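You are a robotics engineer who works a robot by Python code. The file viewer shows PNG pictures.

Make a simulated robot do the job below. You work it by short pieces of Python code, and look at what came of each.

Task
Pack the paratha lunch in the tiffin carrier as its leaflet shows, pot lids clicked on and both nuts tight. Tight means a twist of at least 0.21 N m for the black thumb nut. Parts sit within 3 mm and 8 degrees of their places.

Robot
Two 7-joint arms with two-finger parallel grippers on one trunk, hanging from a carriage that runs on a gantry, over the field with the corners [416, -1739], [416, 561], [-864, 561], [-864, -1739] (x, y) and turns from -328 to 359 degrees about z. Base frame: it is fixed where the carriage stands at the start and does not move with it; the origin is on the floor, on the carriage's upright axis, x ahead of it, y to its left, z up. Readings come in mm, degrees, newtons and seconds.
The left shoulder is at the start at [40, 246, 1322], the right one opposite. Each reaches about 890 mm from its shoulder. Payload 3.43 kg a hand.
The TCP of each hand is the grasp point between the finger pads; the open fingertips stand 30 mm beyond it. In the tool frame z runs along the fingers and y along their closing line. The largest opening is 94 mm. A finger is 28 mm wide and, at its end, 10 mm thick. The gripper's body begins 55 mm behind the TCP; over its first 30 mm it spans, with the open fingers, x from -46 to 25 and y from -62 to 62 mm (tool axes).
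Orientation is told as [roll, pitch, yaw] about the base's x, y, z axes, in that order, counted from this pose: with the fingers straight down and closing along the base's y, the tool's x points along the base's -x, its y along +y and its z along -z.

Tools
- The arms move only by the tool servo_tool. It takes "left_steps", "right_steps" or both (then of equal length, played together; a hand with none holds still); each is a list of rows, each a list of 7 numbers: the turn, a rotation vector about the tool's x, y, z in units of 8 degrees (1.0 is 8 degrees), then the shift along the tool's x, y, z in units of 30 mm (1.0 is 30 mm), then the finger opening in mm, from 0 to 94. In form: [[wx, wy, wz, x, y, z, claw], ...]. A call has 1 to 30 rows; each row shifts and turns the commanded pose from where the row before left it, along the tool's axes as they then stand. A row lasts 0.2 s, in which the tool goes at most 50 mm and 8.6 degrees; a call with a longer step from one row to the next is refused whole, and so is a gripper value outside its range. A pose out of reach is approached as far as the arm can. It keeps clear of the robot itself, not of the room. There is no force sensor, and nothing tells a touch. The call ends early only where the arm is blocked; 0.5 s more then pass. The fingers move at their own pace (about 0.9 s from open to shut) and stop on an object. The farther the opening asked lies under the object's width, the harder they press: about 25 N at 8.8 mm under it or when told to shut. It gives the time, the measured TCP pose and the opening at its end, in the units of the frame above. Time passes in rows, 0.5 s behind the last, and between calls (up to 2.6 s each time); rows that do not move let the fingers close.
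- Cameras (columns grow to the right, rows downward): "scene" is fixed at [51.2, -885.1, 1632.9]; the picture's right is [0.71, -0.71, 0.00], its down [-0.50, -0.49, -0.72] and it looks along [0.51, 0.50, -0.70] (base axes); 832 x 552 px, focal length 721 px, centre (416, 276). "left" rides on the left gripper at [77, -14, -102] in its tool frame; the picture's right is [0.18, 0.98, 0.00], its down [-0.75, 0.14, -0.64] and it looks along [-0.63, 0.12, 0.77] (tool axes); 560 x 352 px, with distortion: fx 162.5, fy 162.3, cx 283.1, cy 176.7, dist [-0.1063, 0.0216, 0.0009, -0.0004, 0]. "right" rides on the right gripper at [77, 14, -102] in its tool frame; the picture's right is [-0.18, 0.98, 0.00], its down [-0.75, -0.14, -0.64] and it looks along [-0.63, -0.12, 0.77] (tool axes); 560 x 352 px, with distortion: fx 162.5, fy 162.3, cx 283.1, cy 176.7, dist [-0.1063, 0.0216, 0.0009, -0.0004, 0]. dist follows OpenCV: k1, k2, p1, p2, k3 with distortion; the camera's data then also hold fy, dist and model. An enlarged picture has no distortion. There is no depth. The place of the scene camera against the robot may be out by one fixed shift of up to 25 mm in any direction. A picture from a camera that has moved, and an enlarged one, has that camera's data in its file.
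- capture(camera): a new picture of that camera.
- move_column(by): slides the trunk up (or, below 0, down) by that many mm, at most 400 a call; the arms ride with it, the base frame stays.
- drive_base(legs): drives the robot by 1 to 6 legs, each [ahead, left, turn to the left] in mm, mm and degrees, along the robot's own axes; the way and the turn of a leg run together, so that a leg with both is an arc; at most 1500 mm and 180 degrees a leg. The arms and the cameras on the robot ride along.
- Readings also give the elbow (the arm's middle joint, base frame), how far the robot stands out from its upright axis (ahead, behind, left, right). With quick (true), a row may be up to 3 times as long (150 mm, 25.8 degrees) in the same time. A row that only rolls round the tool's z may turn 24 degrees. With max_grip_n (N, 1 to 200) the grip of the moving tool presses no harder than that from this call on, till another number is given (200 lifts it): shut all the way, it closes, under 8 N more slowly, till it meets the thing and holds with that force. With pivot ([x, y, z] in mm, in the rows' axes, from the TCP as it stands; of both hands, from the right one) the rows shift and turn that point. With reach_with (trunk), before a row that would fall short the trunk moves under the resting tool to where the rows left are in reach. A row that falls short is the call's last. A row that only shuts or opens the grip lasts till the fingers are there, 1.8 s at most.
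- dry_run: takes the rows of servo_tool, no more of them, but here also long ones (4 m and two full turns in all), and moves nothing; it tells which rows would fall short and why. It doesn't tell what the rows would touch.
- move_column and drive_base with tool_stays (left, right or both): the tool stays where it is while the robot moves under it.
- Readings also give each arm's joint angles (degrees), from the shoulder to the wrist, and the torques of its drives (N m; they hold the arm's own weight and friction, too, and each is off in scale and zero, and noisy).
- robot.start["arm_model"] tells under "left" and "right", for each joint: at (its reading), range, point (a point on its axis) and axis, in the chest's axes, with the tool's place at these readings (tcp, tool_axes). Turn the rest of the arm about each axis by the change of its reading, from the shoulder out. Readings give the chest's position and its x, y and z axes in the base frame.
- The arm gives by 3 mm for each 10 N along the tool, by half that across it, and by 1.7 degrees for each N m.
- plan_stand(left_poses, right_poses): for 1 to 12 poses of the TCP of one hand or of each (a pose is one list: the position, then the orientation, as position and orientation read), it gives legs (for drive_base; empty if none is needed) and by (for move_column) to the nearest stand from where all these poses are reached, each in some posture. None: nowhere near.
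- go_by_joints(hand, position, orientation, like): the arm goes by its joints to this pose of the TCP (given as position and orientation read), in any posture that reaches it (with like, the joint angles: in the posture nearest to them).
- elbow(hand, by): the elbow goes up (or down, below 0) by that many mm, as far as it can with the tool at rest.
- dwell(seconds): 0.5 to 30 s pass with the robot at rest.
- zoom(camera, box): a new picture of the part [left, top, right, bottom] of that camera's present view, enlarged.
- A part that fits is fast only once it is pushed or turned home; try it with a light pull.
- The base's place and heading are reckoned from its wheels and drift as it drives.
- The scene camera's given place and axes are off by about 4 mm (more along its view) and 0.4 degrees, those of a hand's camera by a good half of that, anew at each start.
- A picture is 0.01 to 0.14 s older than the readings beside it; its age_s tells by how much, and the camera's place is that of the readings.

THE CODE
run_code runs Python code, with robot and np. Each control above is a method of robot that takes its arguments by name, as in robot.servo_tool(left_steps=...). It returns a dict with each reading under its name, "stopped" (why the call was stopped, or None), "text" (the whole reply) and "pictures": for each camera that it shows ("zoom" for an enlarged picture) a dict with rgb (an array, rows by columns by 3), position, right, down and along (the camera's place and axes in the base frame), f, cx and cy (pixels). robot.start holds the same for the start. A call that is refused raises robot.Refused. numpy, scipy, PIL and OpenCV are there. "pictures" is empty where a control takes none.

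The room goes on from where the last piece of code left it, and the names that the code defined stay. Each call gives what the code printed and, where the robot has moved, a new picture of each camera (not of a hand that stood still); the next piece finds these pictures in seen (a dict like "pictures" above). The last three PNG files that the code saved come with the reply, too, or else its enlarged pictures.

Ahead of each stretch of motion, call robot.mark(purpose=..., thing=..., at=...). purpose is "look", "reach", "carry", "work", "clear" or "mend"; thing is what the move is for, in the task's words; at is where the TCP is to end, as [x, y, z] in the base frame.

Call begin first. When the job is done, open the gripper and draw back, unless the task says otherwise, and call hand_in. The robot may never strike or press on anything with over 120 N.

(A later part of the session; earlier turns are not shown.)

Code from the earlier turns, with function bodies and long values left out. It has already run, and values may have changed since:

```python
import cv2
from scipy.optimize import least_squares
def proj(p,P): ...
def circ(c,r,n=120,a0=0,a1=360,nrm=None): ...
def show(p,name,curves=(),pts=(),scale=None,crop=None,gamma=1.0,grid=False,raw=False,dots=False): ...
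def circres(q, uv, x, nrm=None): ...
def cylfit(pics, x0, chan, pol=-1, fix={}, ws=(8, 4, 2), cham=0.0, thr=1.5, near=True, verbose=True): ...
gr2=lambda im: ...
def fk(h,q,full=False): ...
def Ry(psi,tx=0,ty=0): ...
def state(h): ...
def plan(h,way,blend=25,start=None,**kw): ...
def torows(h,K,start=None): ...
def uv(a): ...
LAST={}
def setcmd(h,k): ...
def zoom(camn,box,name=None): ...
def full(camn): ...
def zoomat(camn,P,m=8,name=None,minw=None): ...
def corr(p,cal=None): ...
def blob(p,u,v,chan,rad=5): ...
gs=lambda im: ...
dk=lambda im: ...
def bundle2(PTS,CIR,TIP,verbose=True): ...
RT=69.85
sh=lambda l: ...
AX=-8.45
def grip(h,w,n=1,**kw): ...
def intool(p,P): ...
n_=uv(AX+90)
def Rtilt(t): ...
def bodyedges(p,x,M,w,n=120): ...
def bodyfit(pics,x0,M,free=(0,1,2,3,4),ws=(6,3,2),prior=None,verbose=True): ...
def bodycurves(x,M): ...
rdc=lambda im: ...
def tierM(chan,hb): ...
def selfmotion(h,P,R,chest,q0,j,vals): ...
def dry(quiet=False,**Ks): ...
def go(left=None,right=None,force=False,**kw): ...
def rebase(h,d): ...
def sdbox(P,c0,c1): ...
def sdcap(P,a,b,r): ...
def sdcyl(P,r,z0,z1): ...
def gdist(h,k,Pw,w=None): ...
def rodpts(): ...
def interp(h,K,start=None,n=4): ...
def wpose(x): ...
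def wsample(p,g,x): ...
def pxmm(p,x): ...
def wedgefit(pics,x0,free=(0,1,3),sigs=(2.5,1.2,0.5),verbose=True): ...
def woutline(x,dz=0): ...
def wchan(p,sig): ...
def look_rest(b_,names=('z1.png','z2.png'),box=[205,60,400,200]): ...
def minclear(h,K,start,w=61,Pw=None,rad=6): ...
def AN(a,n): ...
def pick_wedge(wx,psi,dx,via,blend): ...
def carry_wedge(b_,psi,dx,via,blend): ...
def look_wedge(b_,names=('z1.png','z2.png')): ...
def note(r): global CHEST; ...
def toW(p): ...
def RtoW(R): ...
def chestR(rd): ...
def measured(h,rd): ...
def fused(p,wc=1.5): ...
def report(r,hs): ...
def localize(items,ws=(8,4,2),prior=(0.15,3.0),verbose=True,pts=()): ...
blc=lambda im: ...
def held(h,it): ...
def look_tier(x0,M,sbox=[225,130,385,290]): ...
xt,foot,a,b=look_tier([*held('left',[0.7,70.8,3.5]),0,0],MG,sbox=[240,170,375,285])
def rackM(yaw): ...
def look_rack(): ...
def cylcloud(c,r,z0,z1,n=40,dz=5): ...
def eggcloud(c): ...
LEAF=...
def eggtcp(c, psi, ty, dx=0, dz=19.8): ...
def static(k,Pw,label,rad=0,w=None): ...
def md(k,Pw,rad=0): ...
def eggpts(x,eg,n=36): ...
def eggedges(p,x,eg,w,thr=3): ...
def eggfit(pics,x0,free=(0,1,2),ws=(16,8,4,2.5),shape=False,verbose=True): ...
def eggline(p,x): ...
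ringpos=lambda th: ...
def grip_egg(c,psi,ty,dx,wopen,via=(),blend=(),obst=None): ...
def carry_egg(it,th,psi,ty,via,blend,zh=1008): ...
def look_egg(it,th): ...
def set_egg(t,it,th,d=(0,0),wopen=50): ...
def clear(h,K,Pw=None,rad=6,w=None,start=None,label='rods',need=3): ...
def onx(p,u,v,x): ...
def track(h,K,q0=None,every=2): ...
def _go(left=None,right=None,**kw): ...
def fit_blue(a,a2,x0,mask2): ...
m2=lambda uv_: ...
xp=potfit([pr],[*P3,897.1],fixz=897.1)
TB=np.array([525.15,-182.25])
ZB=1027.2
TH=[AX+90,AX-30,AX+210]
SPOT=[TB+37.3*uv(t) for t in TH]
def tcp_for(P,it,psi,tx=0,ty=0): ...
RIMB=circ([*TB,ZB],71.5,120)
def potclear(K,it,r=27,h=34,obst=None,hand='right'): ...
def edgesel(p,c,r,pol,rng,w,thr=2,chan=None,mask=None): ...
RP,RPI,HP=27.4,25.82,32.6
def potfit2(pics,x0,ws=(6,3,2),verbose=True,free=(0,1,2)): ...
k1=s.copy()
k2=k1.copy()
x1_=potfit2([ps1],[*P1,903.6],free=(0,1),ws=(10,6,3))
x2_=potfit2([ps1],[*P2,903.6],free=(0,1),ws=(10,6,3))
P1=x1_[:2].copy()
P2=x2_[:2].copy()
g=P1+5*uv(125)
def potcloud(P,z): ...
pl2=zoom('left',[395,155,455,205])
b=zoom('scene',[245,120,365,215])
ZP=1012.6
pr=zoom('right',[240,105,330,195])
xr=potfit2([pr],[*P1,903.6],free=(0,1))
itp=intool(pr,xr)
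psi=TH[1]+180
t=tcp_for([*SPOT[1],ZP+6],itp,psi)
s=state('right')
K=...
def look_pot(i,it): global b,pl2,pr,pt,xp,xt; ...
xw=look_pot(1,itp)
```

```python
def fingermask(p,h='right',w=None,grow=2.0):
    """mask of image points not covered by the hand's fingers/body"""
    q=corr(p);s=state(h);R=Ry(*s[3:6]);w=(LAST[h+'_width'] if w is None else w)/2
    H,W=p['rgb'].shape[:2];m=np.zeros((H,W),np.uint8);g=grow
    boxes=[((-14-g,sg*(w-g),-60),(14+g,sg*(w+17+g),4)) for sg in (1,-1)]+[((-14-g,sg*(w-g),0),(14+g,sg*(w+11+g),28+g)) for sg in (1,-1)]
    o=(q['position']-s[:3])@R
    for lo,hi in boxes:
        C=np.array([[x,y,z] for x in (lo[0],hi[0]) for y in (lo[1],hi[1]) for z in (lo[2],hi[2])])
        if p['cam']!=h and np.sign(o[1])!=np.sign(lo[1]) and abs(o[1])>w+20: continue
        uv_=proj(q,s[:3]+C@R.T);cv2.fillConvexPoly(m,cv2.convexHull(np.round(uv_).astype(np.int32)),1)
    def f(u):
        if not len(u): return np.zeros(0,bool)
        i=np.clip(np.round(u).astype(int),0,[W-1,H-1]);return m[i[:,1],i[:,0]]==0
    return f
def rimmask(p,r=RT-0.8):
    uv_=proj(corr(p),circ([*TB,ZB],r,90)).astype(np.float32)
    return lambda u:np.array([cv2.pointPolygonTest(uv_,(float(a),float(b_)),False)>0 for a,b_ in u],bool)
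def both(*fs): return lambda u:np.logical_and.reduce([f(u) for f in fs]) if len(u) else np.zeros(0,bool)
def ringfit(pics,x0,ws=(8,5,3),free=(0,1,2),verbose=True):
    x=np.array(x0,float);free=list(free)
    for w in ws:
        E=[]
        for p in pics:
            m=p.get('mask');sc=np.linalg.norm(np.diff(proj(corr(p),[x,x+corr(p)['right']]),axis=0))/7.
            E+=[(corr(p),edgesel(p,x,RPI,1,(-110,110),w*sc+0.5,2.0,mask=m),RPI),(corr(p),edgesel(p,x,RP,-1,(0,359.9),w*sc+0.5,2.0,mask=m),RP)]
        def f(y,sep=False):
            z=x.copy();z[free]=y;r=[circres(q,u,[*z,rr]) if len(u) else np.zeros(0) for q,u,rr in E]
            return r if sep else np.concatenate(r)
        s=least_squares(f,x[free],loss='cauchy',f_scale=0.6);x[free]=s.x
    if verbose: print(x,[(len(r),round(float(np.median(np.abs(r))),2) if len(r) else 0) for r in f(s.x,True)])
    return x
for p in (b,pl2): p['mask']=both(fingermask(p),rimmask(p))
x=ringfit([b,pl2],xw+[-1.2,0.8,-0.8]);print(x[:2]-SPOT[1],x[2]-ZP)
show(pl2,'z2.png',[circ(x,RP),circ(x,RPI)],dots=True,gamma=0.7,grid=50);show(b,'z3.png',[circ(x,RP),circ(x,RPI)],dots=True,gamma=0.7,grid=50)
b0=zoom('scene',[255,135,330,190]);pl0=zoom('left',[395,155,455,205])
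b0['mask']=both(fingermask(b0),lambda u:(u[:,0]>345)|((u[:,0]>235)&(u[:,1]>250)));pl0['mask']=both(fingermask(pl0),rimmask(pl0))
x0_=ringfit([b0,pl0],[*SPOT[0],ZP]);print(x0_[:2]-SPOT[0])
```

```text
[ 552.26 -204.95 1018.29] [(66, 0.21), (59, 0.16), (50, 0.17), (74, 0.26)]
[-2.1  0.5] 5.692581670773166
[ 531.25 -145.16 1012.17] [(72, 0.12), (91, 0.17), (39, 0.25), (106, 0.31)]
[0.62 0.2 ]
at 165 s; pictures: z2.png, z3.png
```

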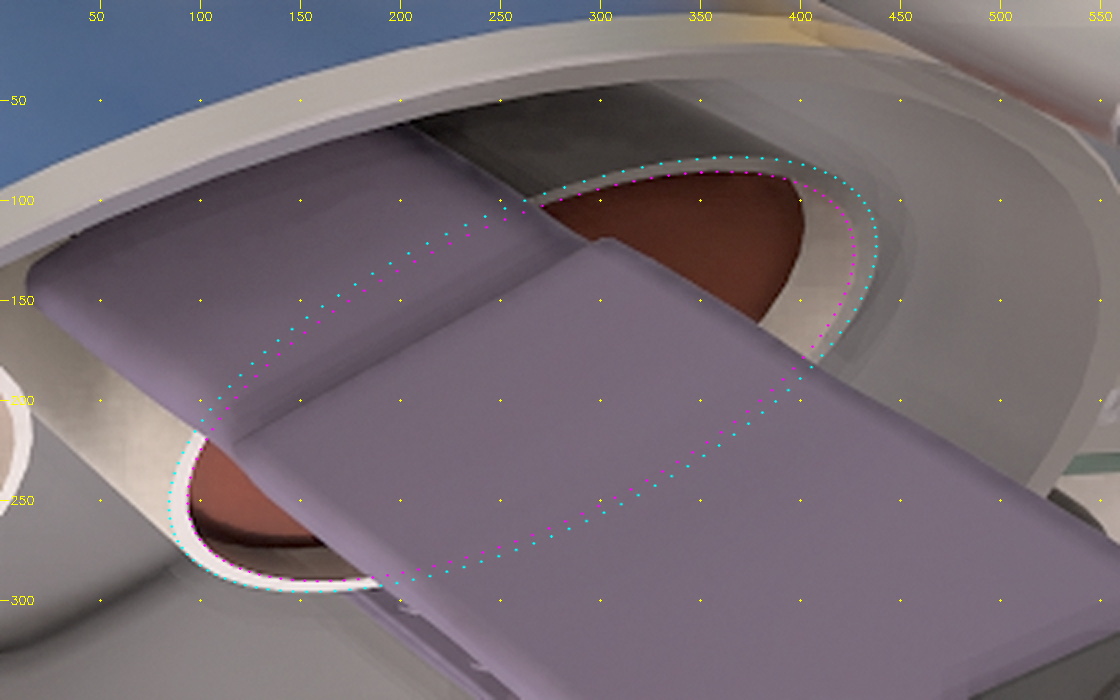

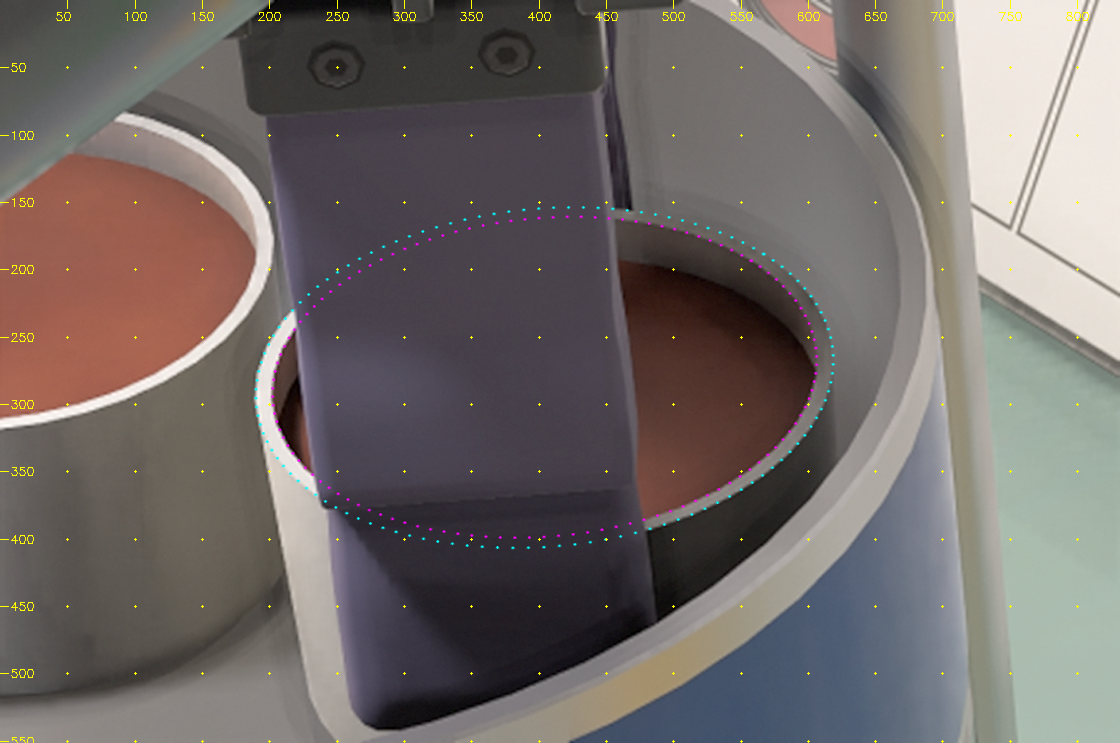

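```python
ZP=1012.3;PA=x0_.copy()
s=state('right')
K=plan('right',[(s[0]+1.6,s[1]-0.5,s[2]-3,psi,0),(s[0]+1.6,s[1]-0.5,s[2]-6.2,psi,0)],blend=2,v=4,acc=3,v0=3,v1=2)
r=go(right=K)
def still(c,h='right',extra=None,ws=(8,5,3)):
    global pl2,b
    pl2=zoomat('left',circ(c,36),m=3,minw=60);b=zoomat('scene',circ(c,40),m=3,minw=75)
    for p in (b,pl2): p['mask']=both(fingermask(p),rimmask(p))
    x=ringfit([b,pl2],c,ws=ws)
    show(pl2,'z2.png',[circ(x,RP),circ(x,RPI)],dots=True,gamma=0.7,grid=50);show(b,'z3.png',[circ(x,RP),circ(x,RPI)],dots=True,gamma=0.7,grid=50)
    return x
x=still(np.r_[SPOT[1],ZP]);print(x[:2]-SPOT[1],x[2]-ZP)
```

```text
right cmd [ 551.54 -201.94 1026.84  141.55    0.      0.      0.  ] | read-cmd [-2.15  0.53  0.56] [0.14 0.02 0.02] w 53.0 
    fk-cmd [-1.57  0.89 -1.72] q [107.4, 6.1, -112.6, 118.2, -63.7, 5.9, 58.2] tq [14.46, 1.25, 6.73, -2.36, -0.03, 0.01, 0.03] chest [219.9, -203.3, 1324.1]
[ 554.34 -205.34 1012.14] [(58, 0.23), (36, 0.2), (51, 0.16), (58, 0.28)]
[-0.02  0.1 ] -0.1572341451928878
at 165 s; pictures: scene, right, z2.png, z3.png
```

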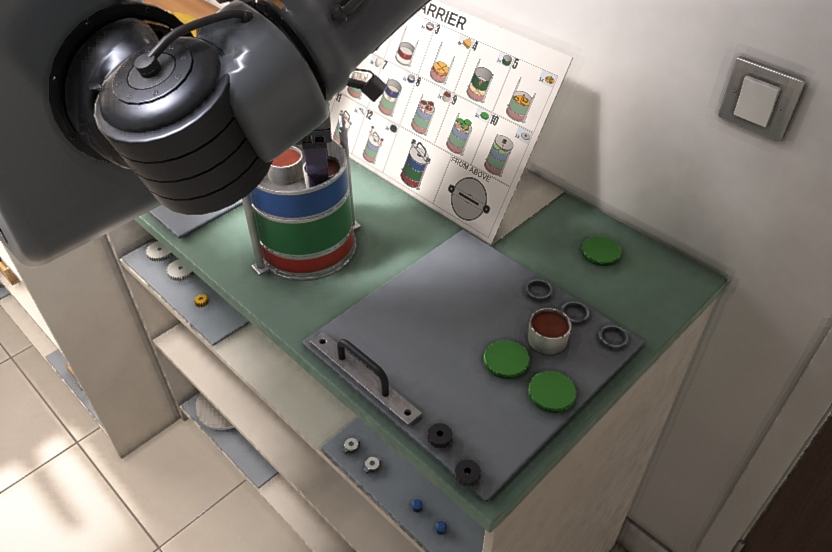

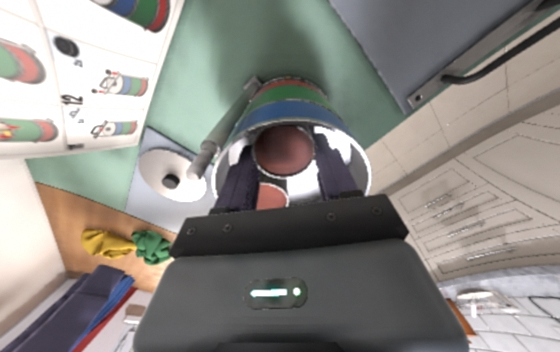

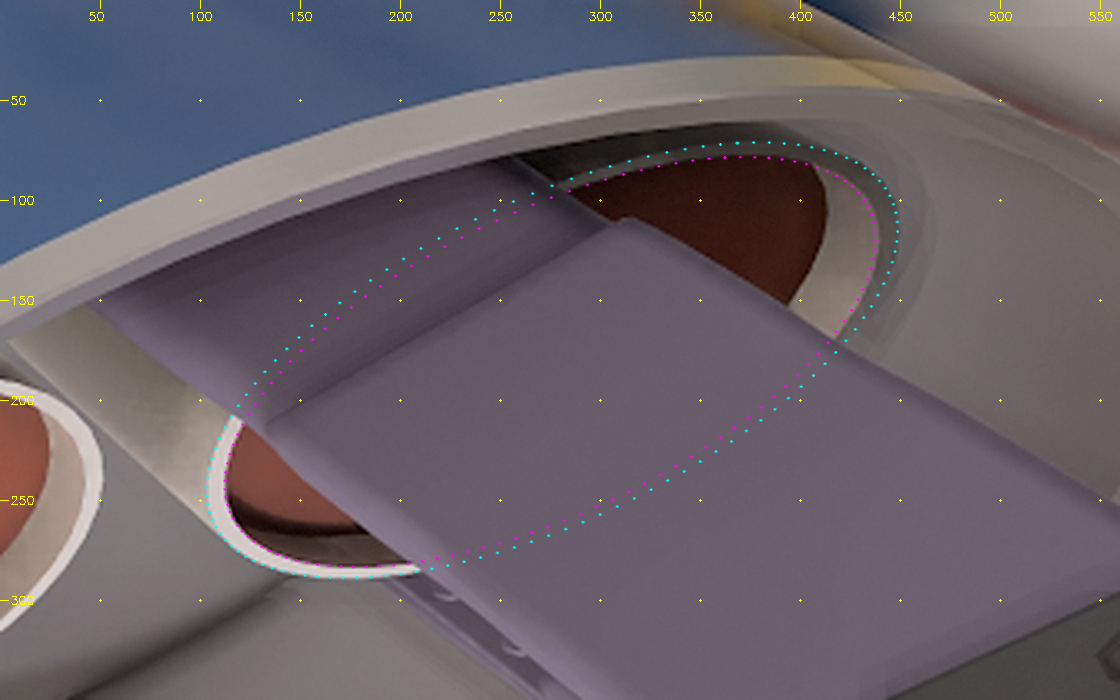

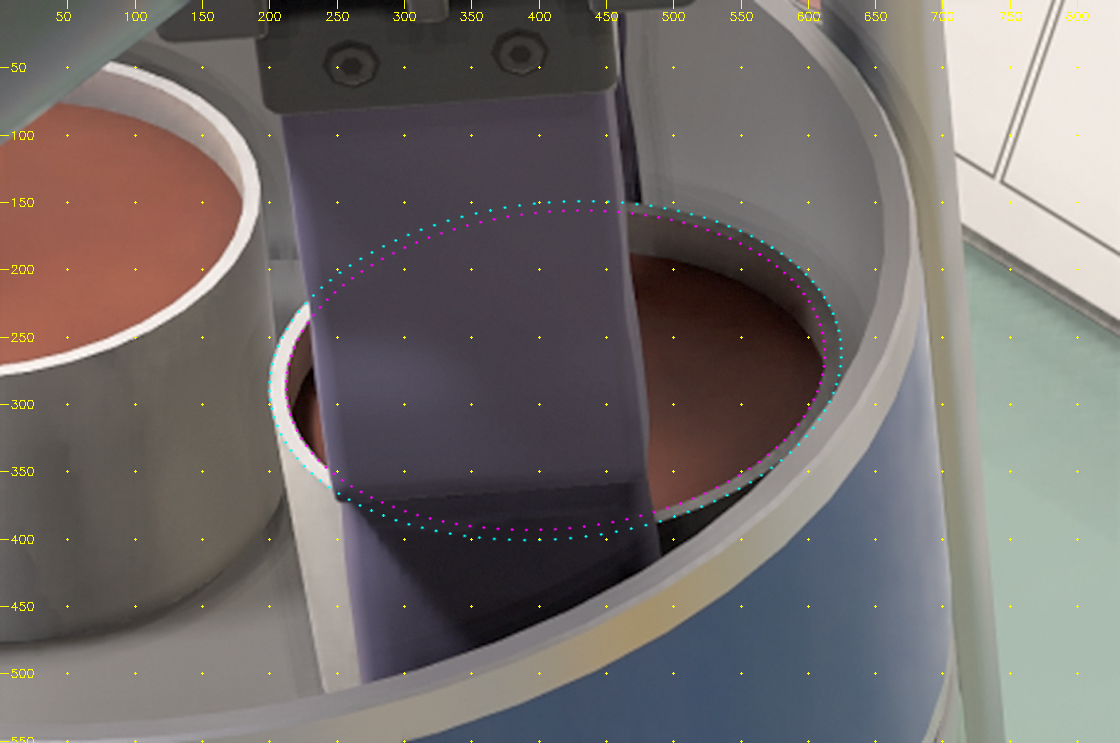

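```python
PB=x.copy()
s=state('right');k2=s.copy();k2[6]=60
g=P2-5.5*uv(185)
K=plan('right',[(k2[0],k2[1],1078,psi,60),(*(TB-100*n_+35*uv(AX)),1082,150,64),(*(g+[-6,30]),1000,182,68),(*g,965,185,68),(*g,918.6,185,68)],blend=[22,50,30,15],v=44,acc=10,v1=3,start=k2)
clear('right',K,start=k2);clear('right',K,RIMB,1.7,label='rim',start=k2,need=1);clear('right',K,potcloud(P2,903.6),0,label='pot2',start=k2);clear('right',K,LEAF,0,label='leaflet',start=k2)
clear('right',K,potcloud(PA[:2],ZP),0,label='potA',start=k2)
robot.mark(purpose='clear',thing='sauce pot',at=[float(k2[0]),float(k2[1]),1078.])
r=grip('right',60)
robot.mark(purpose='reach',thing='sauce pot',at=[float(g[0]),float(g[1]),918.6])
r=go(right=K)
pr=zoom('right',[240,110,330,200]);xr=potfit2([pr],[*P2,903.6],free=(0,1));itp=intool(pr,xr);print(itp)
show(pr,'z1.png',[circ(xr,RP),circ(xr,RPI)],dots=True)
assert abs(itp[1])<3 and abs(itp[0]+5)<3
r=grip('right',0,max_grip_n=14)
pr=zoom('right',[240,110,330,200]);xr=potfit2([pr],[*P2,903.6],free=(0,1));itp=intool(pr,xr);print(itp)
psi=TH[2]
t=tcp_for([*SPOT[2],ZP+6],itp,psi);print(t)
s=state('right')
K=plan('right',[(s[0]-2,s[1]+4,985,185,0),(560,-370,1096,198,0),(*(t[:2]-55*n_+12*uv(AX)),1098,psi,0),(t[0],t[1],1098,psi,0),(*t,psi,0)],blend=[45,50,30,40],v=31,acc=5,v0=5,v1=3)
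print(np.round(K).astype(int))
clear('right',K,w=55);clear('right',K,LEAF,0,w=55,label='leaflet');clear('right',K,RIMB,1.7,w=55,label='rim')
PAB=np.vstack([potcloud(PA[:2],ZP),potcloud(PB[:2],ZP)]);clear('right',K,PAB,0,w=55,label='pots')
potclear(K,itp,27.4,32.5);potclear(K,itp,27.4,32.5,PAB);print(dry(right=K));track('right',K,every=3)
```

```text
clearance to rods [('finger', (11.2, 2)), ('tip', (13.4, 2)), ('body', (16.6, 0))]
clearance to rim [('finger', (3.4, 0)), ('tip', (7.2, 1)), ('slide', (56.1, 0))]
clearance to pot2 [('tip', (6.6, 13)), ('finger', (13.2, 14)), ('slide', (70.0, 14))]
clearance to leaflet [('tip', (159.7, 9)), ('finger', (166.1, 14)), ('cam', (175.6, 8))]
clearance to potA [('tip', (9.8, 0)), ('finger', (17.7, 0)), ('slide', (72.7, 0))]
right cmd [ 551.54 -201.94 1026.84  141.55    0.      0.     60.  ] | read-cmd [-2.15  0.63  0.46] [0.06 0.08 0.02] w 59.9 
    fk-cmd [-1.45  0.58 -1.86] q [107.4, 6.1, -112.6, 118.2, -63.8, 5.9, 58.2] tq [15.01, 2.24, 6.5, -2.23, -0.13, 0.04, 0.02] chest [219.9, -203.2, 1324.0]
right cmd [ 634.67 -570.66  918.6   185.      0.      0.     68.  ] | read-cmd [ 0.13  1.6  -0.1 ] [ 0.42 -0.16  0.17] w 67.8 
    fk-cmd [-0.02  1.85 -2.28] q [93.5, 61.3, -121.6, 106.6, -61.7, -6.1, -52.0] tq [14.54, -0.13, 6.76, -0.03, -0.1, 0.07, 0.06] chest [219.9, -203.2, 1325.0]
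[ 629.46 -573.24  903.6 ] [(78, -0.05), (4, -0.06), (60, -0.03)]
[-5.53  3.07 13.95]
Traceback (most recent call last):
  File "code120", line 14, in <module>
    assert abs(itp[1])<3 and abs(itp[0]+5)<3
           ^^^^^^^^^^^^^^^^^^^^^^^^^^^^^^^^^
AssertionError
at 170 s; pictures: scene, right, z1.png
```

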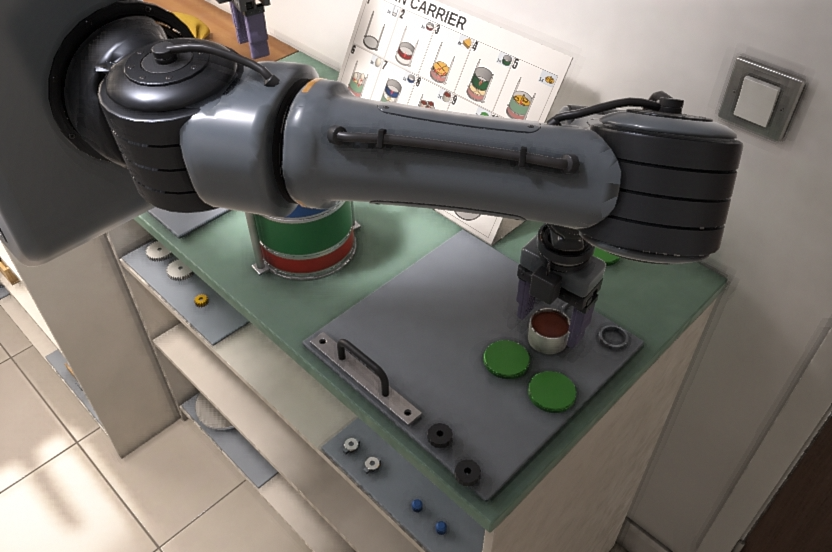

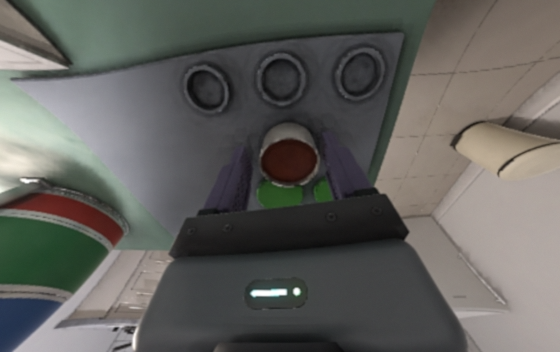

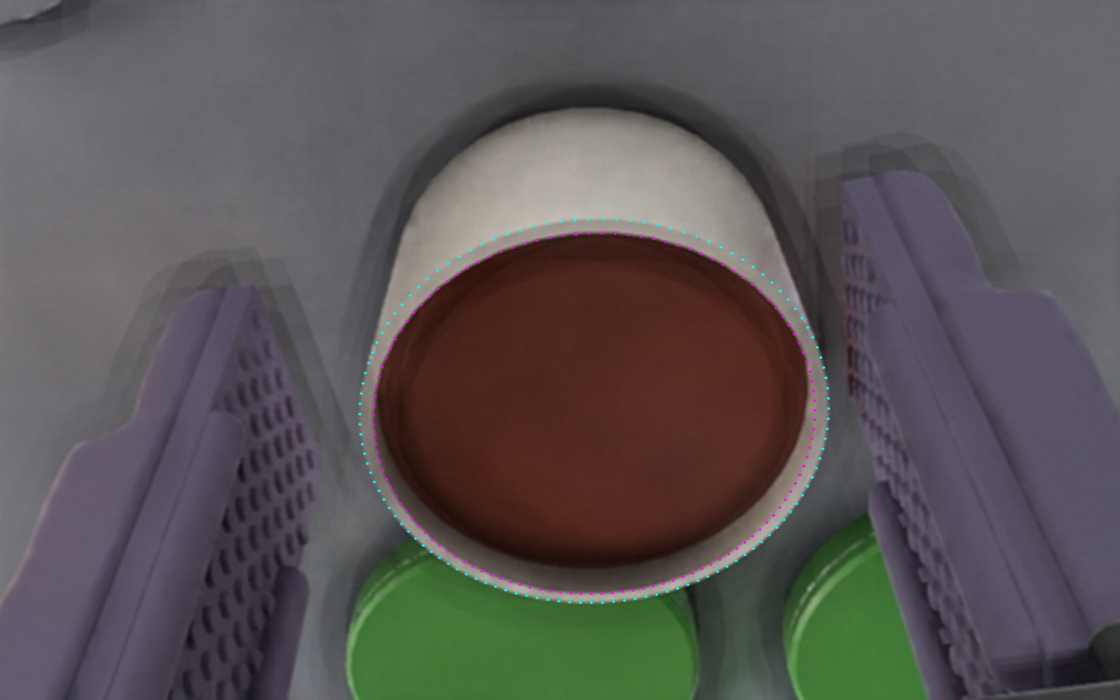

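```python
s=state('right');k1=s.copy();k1[:2]+=2.6*uv(275);k1[2]+=0.5;k1[6]=62;k2=k1.copy();k2[6]=0
r=go(right=np.array([k1,k2]),max_grip_n=14)
pr=zoom('right',[240,110,330,200]);xr=potfit2([pr],[*P2,903.6]-np.array([0,2,0]),free=(0,1));itp=intool(pr,xr);print(itp)
psi=TH[2]
t=tcp_for([*SPOT[2],ZP+6],itp,psi);print(t)
s=state('right')
K=plan('right',[(s[0]-2,s[1]+4,985,185,0),(560,-370,1096,198,0),(*(t[:2]-55*n_+12*uv(AX)),1098,psi,0),(t[0],t[1],1098,psi,0),(*t,psi,0)],blend=[45,50,30,40],v=31,acc=5,v0=5,v1=3)
print(np.round(K).astype(int))
clear('right',K,w=55);clear('right',K,LEAF,0,w=55,label='leaflet');clear('right',K,RIMB,1.7,w=55,label='rim')
PAB=np.vstack([potcloud(PA[:2],ZP),potcloud(PB[:2],ZP)]);clear('right',K,PAB,0,w=55,label='pots')
potclear(K,itp,27.4,32.5);potclear(K,itp,27.4,32.5,PAB);print(dry(right=K));track('right',K,every=3)
```

```text
right cmd [ 634.9  -573.25  919.1   185.      0.      0.      0.  ] | read-cmd [-0.1   0.89 -1.1 ] [ 0.42 -0.16  0.17] w 53.5 
    fk-cmd [ 0.47  1.7  -2.24] q [93.6, 61.6, -121.6, 106.4, -61.7, -6.0, -52.5] tq [13.9, -1.34, 6.95, -0.1, -0.15, -0.01, 0.07] chest [219.9, -203.2, 1325.0]
[ 629.6  -572.97  903.6 ] [(78, 0.19), (5, 0.48), (60, 0.47)]
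[-5.62  0.34 14.55]
[ 495.56 -193.57 1032.85]
[[ 635 -573  926  185    0    0    0]
 [ 634 -572  938  185    0    0    0]
 [ 633 -570  954  185    0    0    0]
 [ 631 -563  974  185    0    0    0]
 [ 625 -548  994  186    0    0    0]
 [ 617 -525 1010  188    0    0    0]
 [ 608 -500 1023  190    0    0    0]
 [ 599 -475 1037  191    0    0    0]
 [ 589 -451 1051  193    0    0    0]
 [ 580 -426 1065  194    0    0    0]
 [ 571 -401 1078  196    0    0    0]
 [ 561 -375 1089  197    0    0    0]
 [ 549 -348 1095  199    0    0    0]
 [ 535 -321 1097  199    0    0    0]
 [ 522 -295 1097  200    0    0    0]
 [ 509 -268 1098  201    0    0    0]
 [ 500 -240 1098  201    0    0    0]
 [ 497 -212 1097  202    0    0    0]
 [ 496 -195 1081  202    0    0    0]
 [ 496 -194 1062  202    0    0    0]
 [ 496 -194 1048  202    0    0    0]
 [ 496 -194 1038  202    0    0    0]
 [ 496 -194 1033  202    0    0    0]]
clearance to rods [('tip', (20.7, 18)), ('body', (20.8, 22)), ('finger', (21.2, 19))]
clearance to leaflet [('tip', (171.6, 0)), ('cam', (173.2, 7)), ('finger', (173.7, 0))]
clearance to rim [('finger', (6.9, 22)), ('tip', (10.2, 20)), ('slide', (59.0, 22))]
clearance to pots [('tip', (8.9, 21)), ('finger', (19.7, 22)), ('slide', (75.6, 22))]
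load clearance 6.6 [ 491. -197. 1057.]
load clearance 9.8 [ 490. -196. 1044.]
every row is in reach
True
[635, -573, 926, 185] [88, 64, -112, 107, -67, -8, -53] 0 17
[631, -563, 974, 185] [99, 64, -118, 113, -71, -3, -49] 0 13
[608, -500, 1023, 190] [111, 58, -123, 124, -71, 1, -37] 0 13
[580, -426, 1065, 194] [119, 47, -123, 132, -69, 7, -23] 0 12
[549, -348, 1095, 199] [122, 33, -117, 137, -65, 12, -9] 0 7
[509, -268, 1098, 201] [122, 18, -111, 137, -61, 14, 6] 0 7
[496, -195, 1081, 202] [119, 4, -109, 128, -59, 13, 12] 0 16
[496, -194, 1038, 202] [112, 2, -112, 126, -60, 6, 10] 0 18
[496, -194, 1033, 202] [111, 2, -112, 126, -60, 5, 10] 0 18
at 171 s; pictures: scene, right, 446_zoom.png
```

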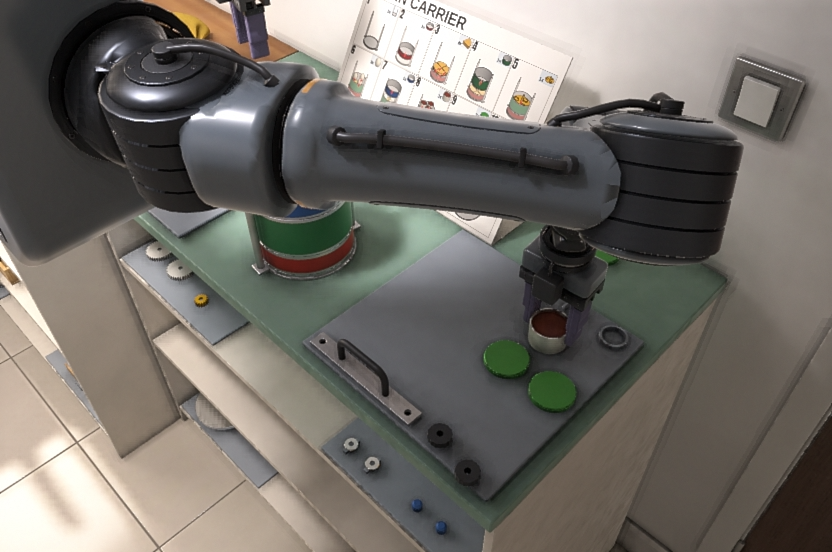

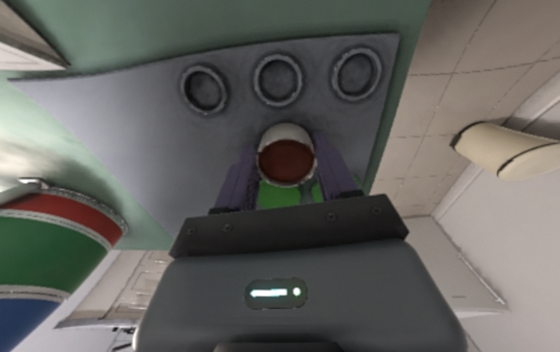

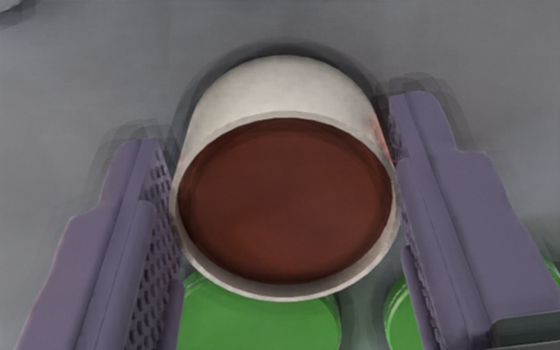

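```python
K=plan('right',[(s[0]-1,s[1]+4,985,185,0),(590,-350,1092,198,0),(*(t[:2]+45*uv(-55)),1094,psi,0),(t[0],t[1],1094,psi,0),(*t,psi,0)],blend=[45,50,30,38],v=31,acc=5,v0=5,v1=3)
clear('right',K,w=55);clear('right',K,RIMB,1.7,w=55,label='rim');clear('right',K,PAB,0,w=55,label='pots')
assert potclear(K,itp,27.4,32.5)>5 and potclear(K,itp,27.4,32.5,PAB)>8
track('right',K,every=3)
robot.mark(purpose='carry',thing='sauce pot',at=[float(t[0]),float(t[1]),1027.])
r=go(right=K)
x=still(held('right',itp));print(x[:2]-SPOT[2],x[2]-ZP)
pt=zoomat('right',circ([*TB,ZB],76),m=4);show(pt,'z1.png',[circ(x,RP),circ([*TB,ZB],RT),circ(PA,RP),circ(PB,RP)],dots=True)
```

```text
clearance to rods [('body', (20.8, 22)), ('slide', (21.3, 22)), ('finger', (21.4, 22))]
clearance to rim [('finger', (6.9, 22)), ('tip', (10.2, 20)), ('slide', (59.0, 22))]
clearance to pots [('tip', (8.9, 21)), ('finger', (19.7, 22)), ('slide', (75.6, 22))]
load clearance 6.8 [ 490. -196. 1048.]
load clearance 9.8 [ 490. -196. 1044.]
[635, -573, 926, 185] [88, 64, -112, 107, -67, -8, -53] 0 17
[633, -563, 974, 185] [99, 64, -118, 112, -70, -3, -49] 0 14
[619, -496, 1021, 189] [110, 56, -123, 122, -71, 1, -37] 0 13
[603, -417, 1059, 194] [117, 44, -123, 127, -68, 7, -24] 0 16
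[580, -337, 1090, 198] [121, 31, -118, 130, -64, 13, -13] 0 14
[538, -259, 1094, 201] [121, 17, -113, 131, -61, 14, 1] 0 13
[496, -195, 1081, 202] [119, 4, -109, 128, -59, 13, 12] 0 16
[496, -194, 1038, 202] [112, 2, -112, 126, -60, 6, 10] 0 18
[496, -194, 1033, 202] [111, 2, -112, 126, -60, 5, 10] 0 18
right cmd [ 495.56 -193.57 1032.85  201.55    0.      0.      0.  ] | read-cmd [-1.67  0.09 -0.45] [ 0.06  0.13 -0.08] w 53.5 
    fk-cmd [ 0.35 -0.53 -1.75] q [107.5, 2.7, -109.2, 125.5, -65.1, 4.1, 9.1] tq [13.95, 3.26, 6.6, -0.5, 0.04, 0.02, -0.08] chest [221.1, -204.0, 1323.8]
[ 489.29 -195.56 1019.16] [(27, 1.3), (53, 0.39), (66, 0.33), (99, 1.07)]
[-1.17  0.39] 6.863543236419446
at 176 s; pictures: scene, right, z2.png, z3.png, z1.png
```

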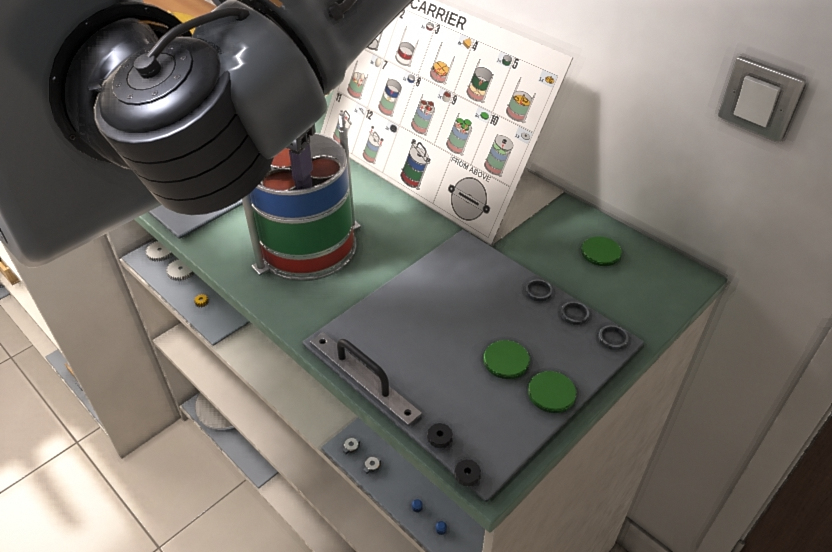

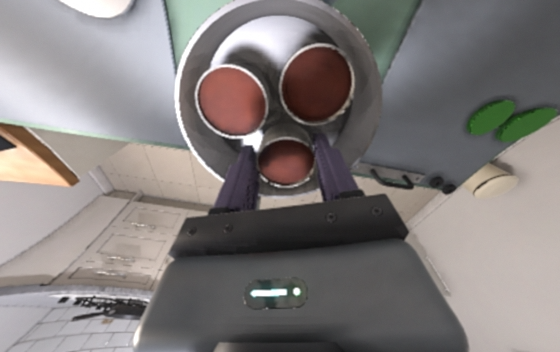

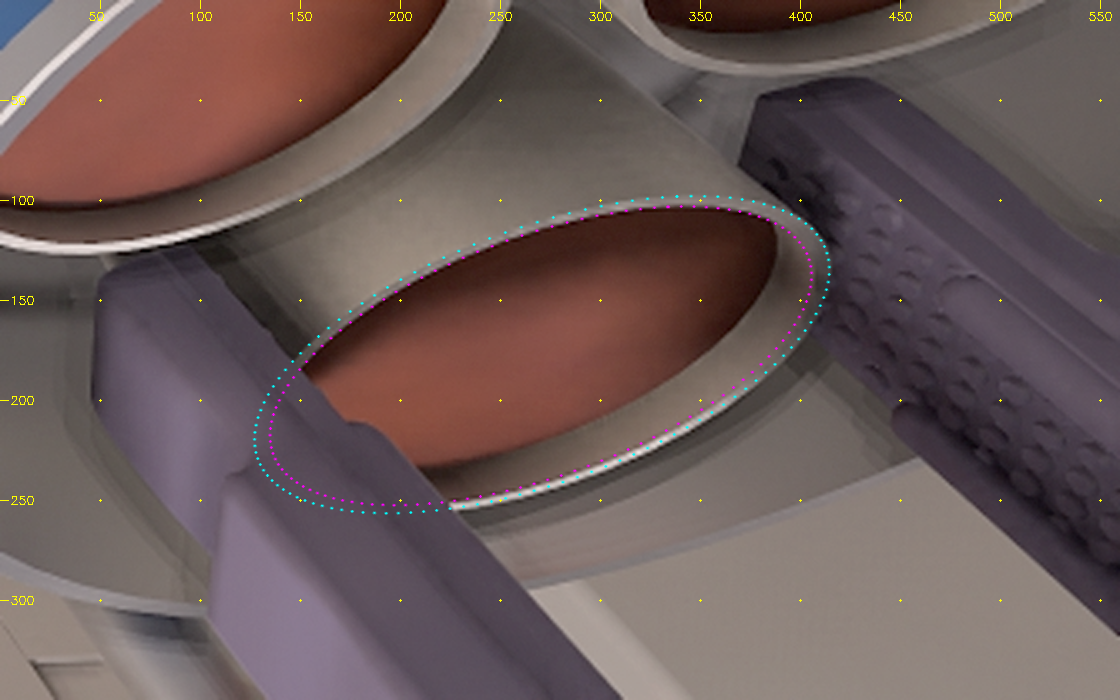

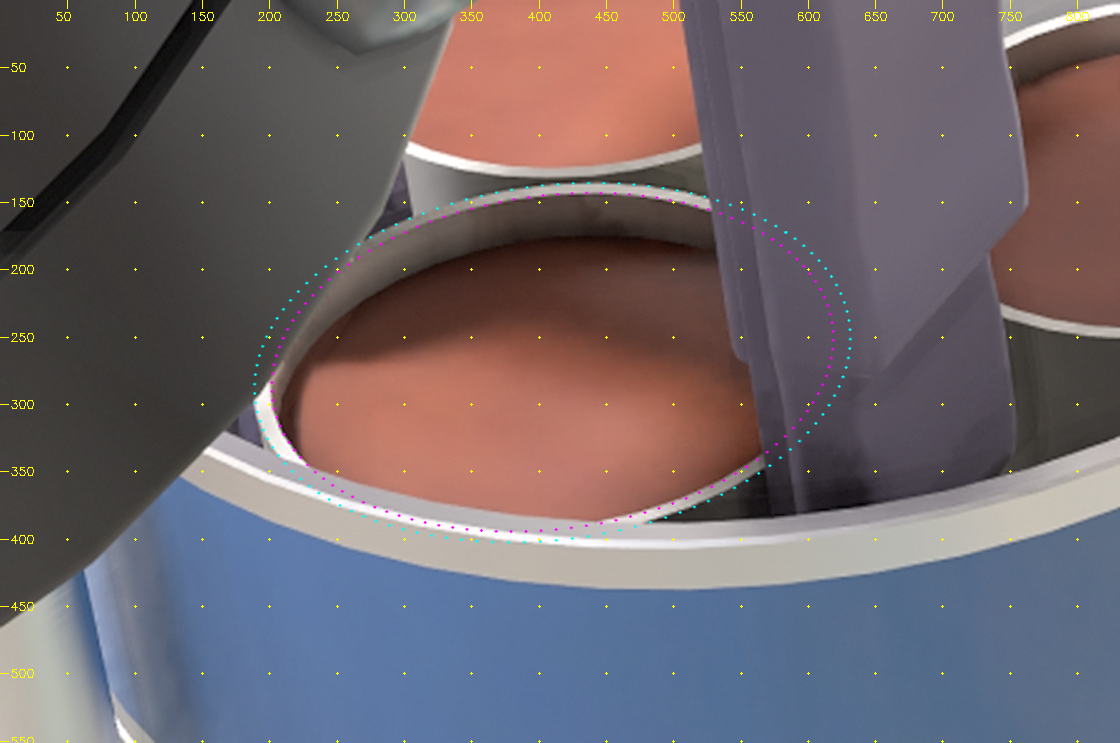

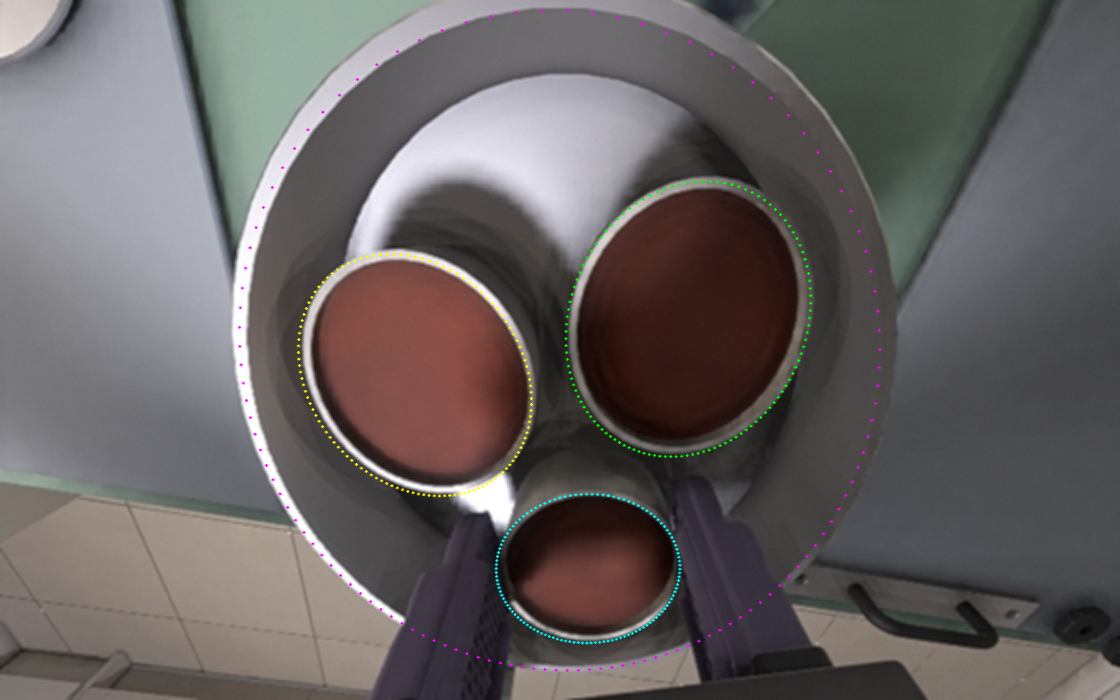

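```python
s=state('right')
K=plan('right',[(s[0]+0.8,s[1]-0.4,s[2]-3,psi,0),(s[0]+0.8,s[1]-0.4,s[2]-6.9,psi,0)],blend=2,v=4,acc=3,v0=3,v1=2)
r=go(right=K)
x=still(np.r_[SPOT[2],ZP]);print(x[:2]-SPOT[2],x[2]-ZP);PC=x.copy()
L1=np.array([560.9,-555.5]);L2=np.array([560.4,-630.35]);L3=np.array([833.3,-520.3])
bl=zoomat('scene',np.vstack([circ([*L1,875],36),circ([*L2,875],36)]),m=4)
xl1=cylfit([bl],[*L1,878.6,29.8,871.1],gr2,fix={4:871.1});xl2=cylfit([bl],[*L2,878.6,29.8,871.1],gr2,fix={4:871.1})
show(bl,'z1.png',[circ(xl1[:3],xl1[3]),circ([*xl1[:2],871.1],xl1[3]),circ(xl2[:3],xl2[3]),circ([*xl2[:2],871.1],xl2[3])],dots=True,gamma=0.7)
```

```text
right cmd [ 496.36 -193.97 1025.95  201.55    0.      0.      0.  ] | read-cmd [0.13 1.39 0.65] [ 0.19  0.07 -0.08] w 53.5 
    fk-cmd [ 0.04  0.48 -0.96] q [106.8, 2.4, -109.9, 125.0, -64.8, 3.3, 8.7] tq [14.33, 1.96, 6.44, -1.4, -0.07, 0.0, -0.03] chest [221.1, -204.0, 1323.8]
[ 490.26 -194.99 1013.14] [(11, 1.21), (60, 0.44), (56, 0.28), (104, 0.62)]
[-0.2   0.96] 0.8428598960256295
[ 560.59 -555.47  878.43   29.8   871.1 ] 0.26 104
[ 560.41 -630.28  878.64   29.77  871.1 ] 0.33 104
at 177 s; pictures: scene, right, z2.png, z3.png, z1.png
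```

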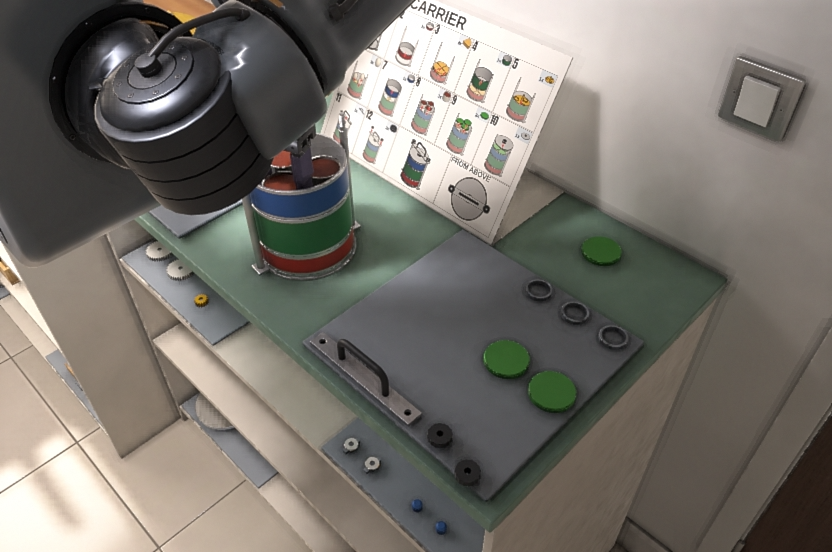

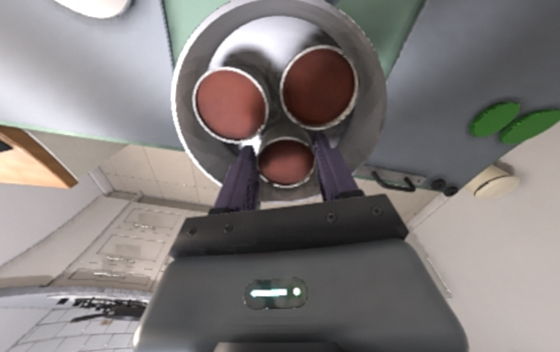

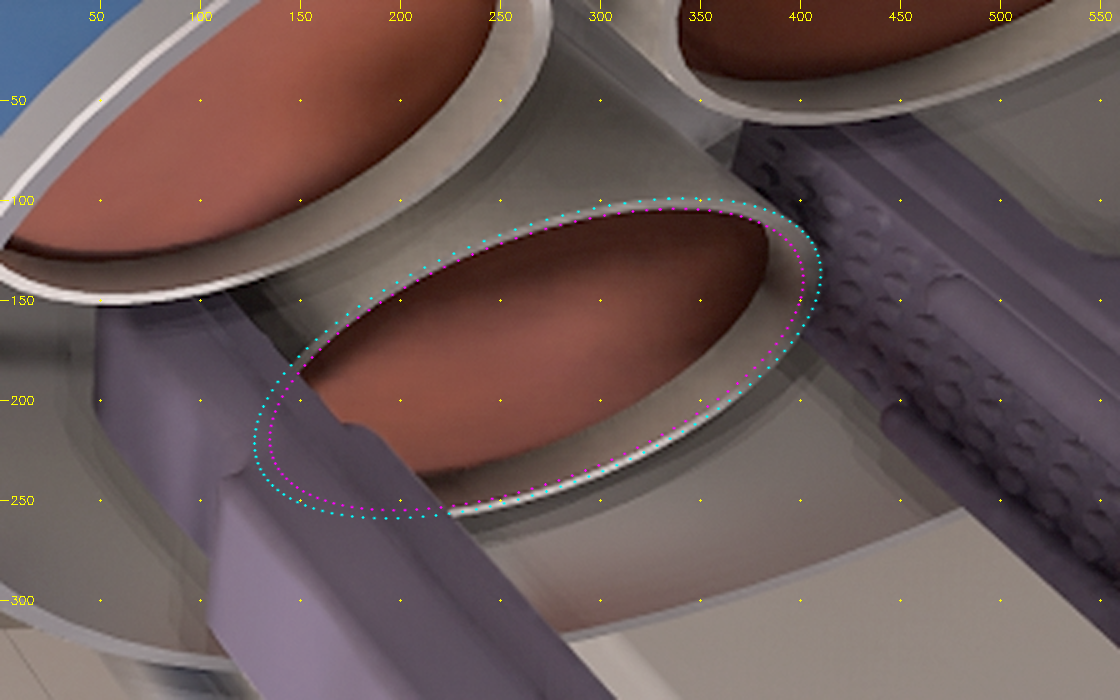

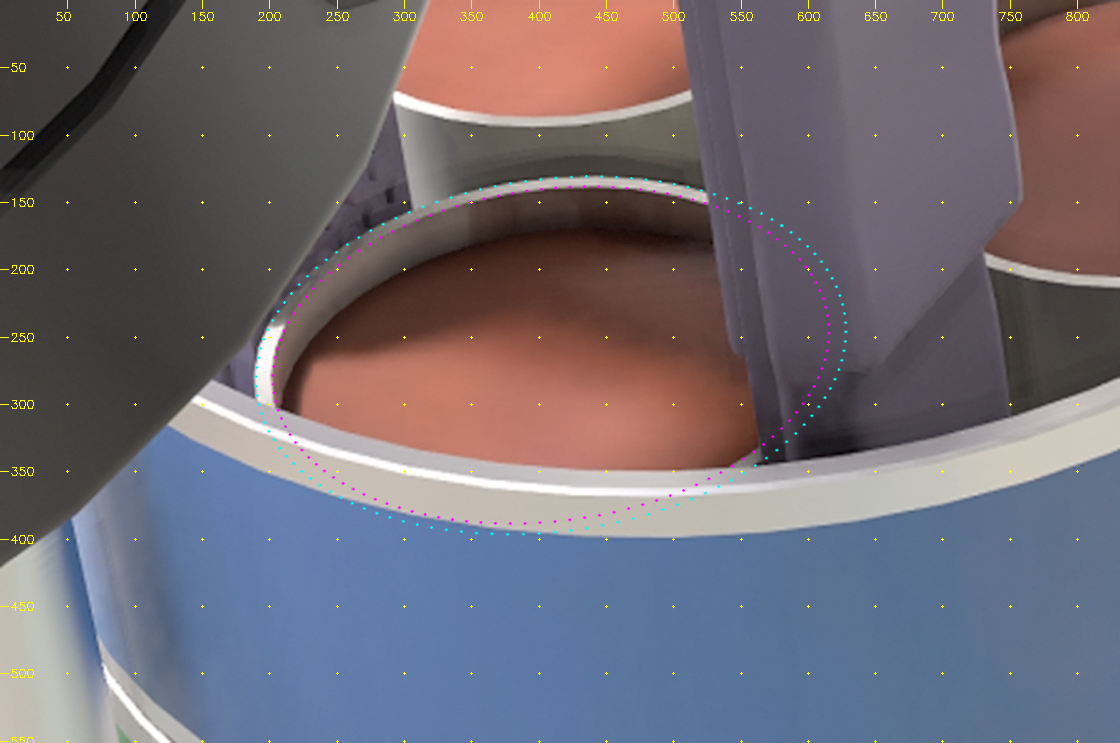

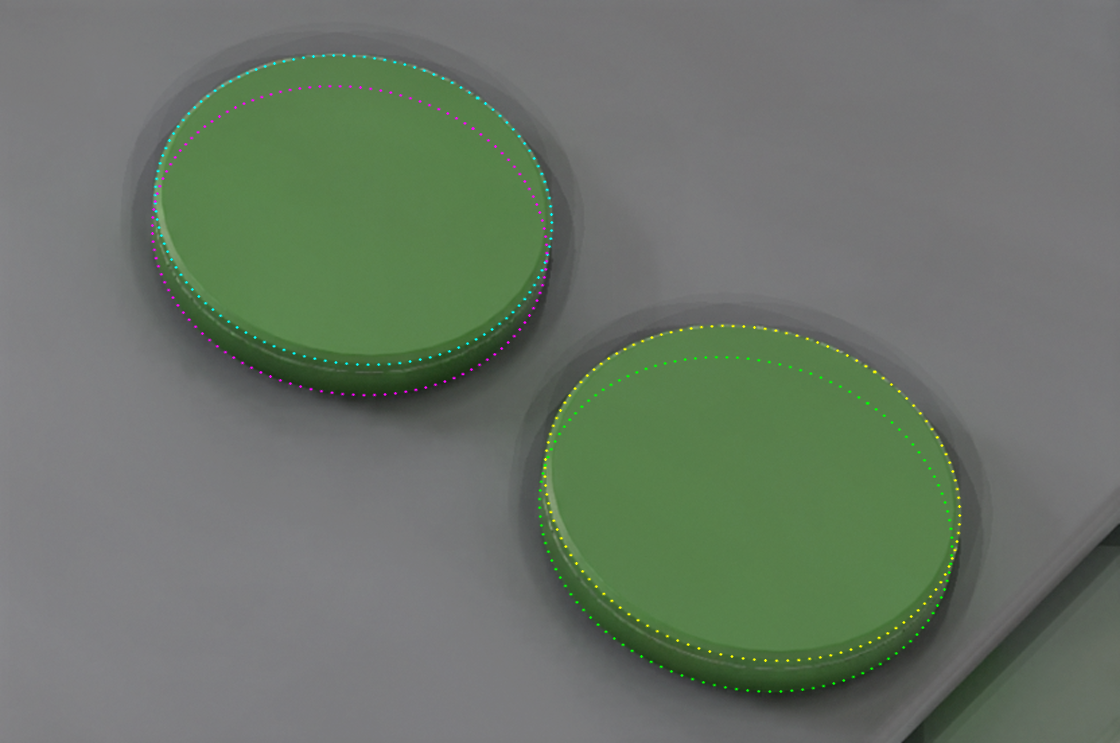

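```python
L1=xl1[:2].copy();L2=xl2[:2].copy()
s=state('right');k2=s.copy();k2[6]=60
g=L1+3.0*uv(136)
K=plan('right',[(k2[0],k2[1],1078,psi,60),(*(TB-100*n_+35*uv(AX)),1082,190,64),(*(g+[0,30]),985,140,72),(*g,950,136,72),(*g,904,136,72)],blend=[22,50,30,15],v=44,acc=10,v1=3,start=k2)
clear('right',K,start=k2);clear('right',K,RIMB,1.7,label='rim',start=k2,need=1);clear('right',K,PAB,0,label='pots',start=k2)
lidcloud=lambda P,z:np.vstack([circ([*P,z-dz],29.8,60) for dz in (0,4)])
clear('right',K,lidcloud(L2,878.5),0,label='lid2',start=k2);clear('right',K,lidcloud(L1,878.5),0,label='lid1',start=k2);track('right',K,every=3)
robot.mark(purpose='clear',thing='sauce pot',at=[float(k2[0]),float(k2[1]),1078.])
r=grip('right',60)
robot.mark(purpose='reach',thing='green lid',at=[float(g[0]),float(g[1]),900.])
r=go(right=K)
pr=zoom('right',[240,100,330,190]);xl=cylfit([pr],[*L1,878.5,29.8,871.1],gr2,fix={2:878.5,3:29.8,4:871.1});print(intool(pr,xl[:3]))
xl_=cylfit([pr],xl,gr2,fix={3:29.8});print(intool(pr,xl_[:3]))
show(pr,'z1.png',[circ(xl[:3],29.8),circ([*xl[:2],871.1],29.8)],dots=True,gamma=0.7)
bl=zoomat('scene',circ([*L1,880],55),m=4);show(bl,'z2.png',gamma=0.7,grid=50)
pl2=zoom('left',[385,135,500,225]);show(pl2,'z3.png',[circ(P,RP) for P in (PA,PB,PC)],dots=True,gamma=0.7)
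```

```text
clearance to rods [('body', (18.3, 0)), ('slide', (19.3, 0)), ('servo', (19.6, 0))]
clearance to rim [('finger', (5.2, 0)), ('tip', (8.9, 1)), ('slide', (55.2, 0))]
clearance to pots [('tip', (8.4, 0)), ('finger', (16.1, 0)), ('slide', (71.8, 0))]
clearance to lid2 [('tip', (11.8, 14)), ('finger', (25.1, 14)), ('slide', (80.6, 14))]
clearance to lid1 [('tip', (6.2, 14)), ('finger', (23.1, 14)), ('slide', (80.5, 14))]
[496, -194, 1039, 202] [113, 2, -112, 126, -60, 6, 11] 0 18
[526, -250, 1080, 194] [119, 14, -113, 131, -61, 12, 10] 0 13
[550, -370, 1048, 172] [115, 37, -120, 136, -66, 3, 13] 0 8
[556, -485, 1001, 148] [107, 60, -122, 133, -71, -6, 11] 0 11
[558, -553, 929, 136] [85, 71, -111, 123, -69, -15, 3] 0 15
[558, -553, 904, 136] [78, 71, -107, 120, -67, -17, 0] 0 17
right cmd [ 496.36 -193.97 1025.95  201.55    0.      0.     60.  ] | read-cmd [0.13 1.49 0.55] [ 0.19  0.07 -0.08] w 63.0 
    fk-cmd [ 0.33  0.65 -0.86] q [106.8, 2.4, -109.9, 125.0, -64.8, 3.2, 8.7] tq [14.33, 2.28, 6.41, -1.03, -0.08, 0.06, 0.01] chest [221.1, -204.0, 1323.9]
right cmd [ 558.43 -553.38  904.    136.      0.      0.     72.  ] | read-cmd [-0.13  0.16 -0.2 ] [-0.21 -0.07  0.27] w 72.0 
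    fk-cmd [ 0.32 -0.3  -1.46] q [90.4, 67.8, -122.6, 120.0, -61.4, -15.5, 1.9] tq [12.51, 0.32, 6.04, 1.91, -0.06, -0.02, -0.02] chest [221.0, -204.1, 1323.8]
[ 561.53 -557.41  878.5    29.8   871.1 ] 0.89 87
[ 5.05  0.63 25.22]
[ 560.76 -556.35  876.41   29.8   867.21] 0.25 97
[ 3.76  0.4  27.31]
at 181 s; pictures: scene, right, z1.png, z2.png, z3.png
```

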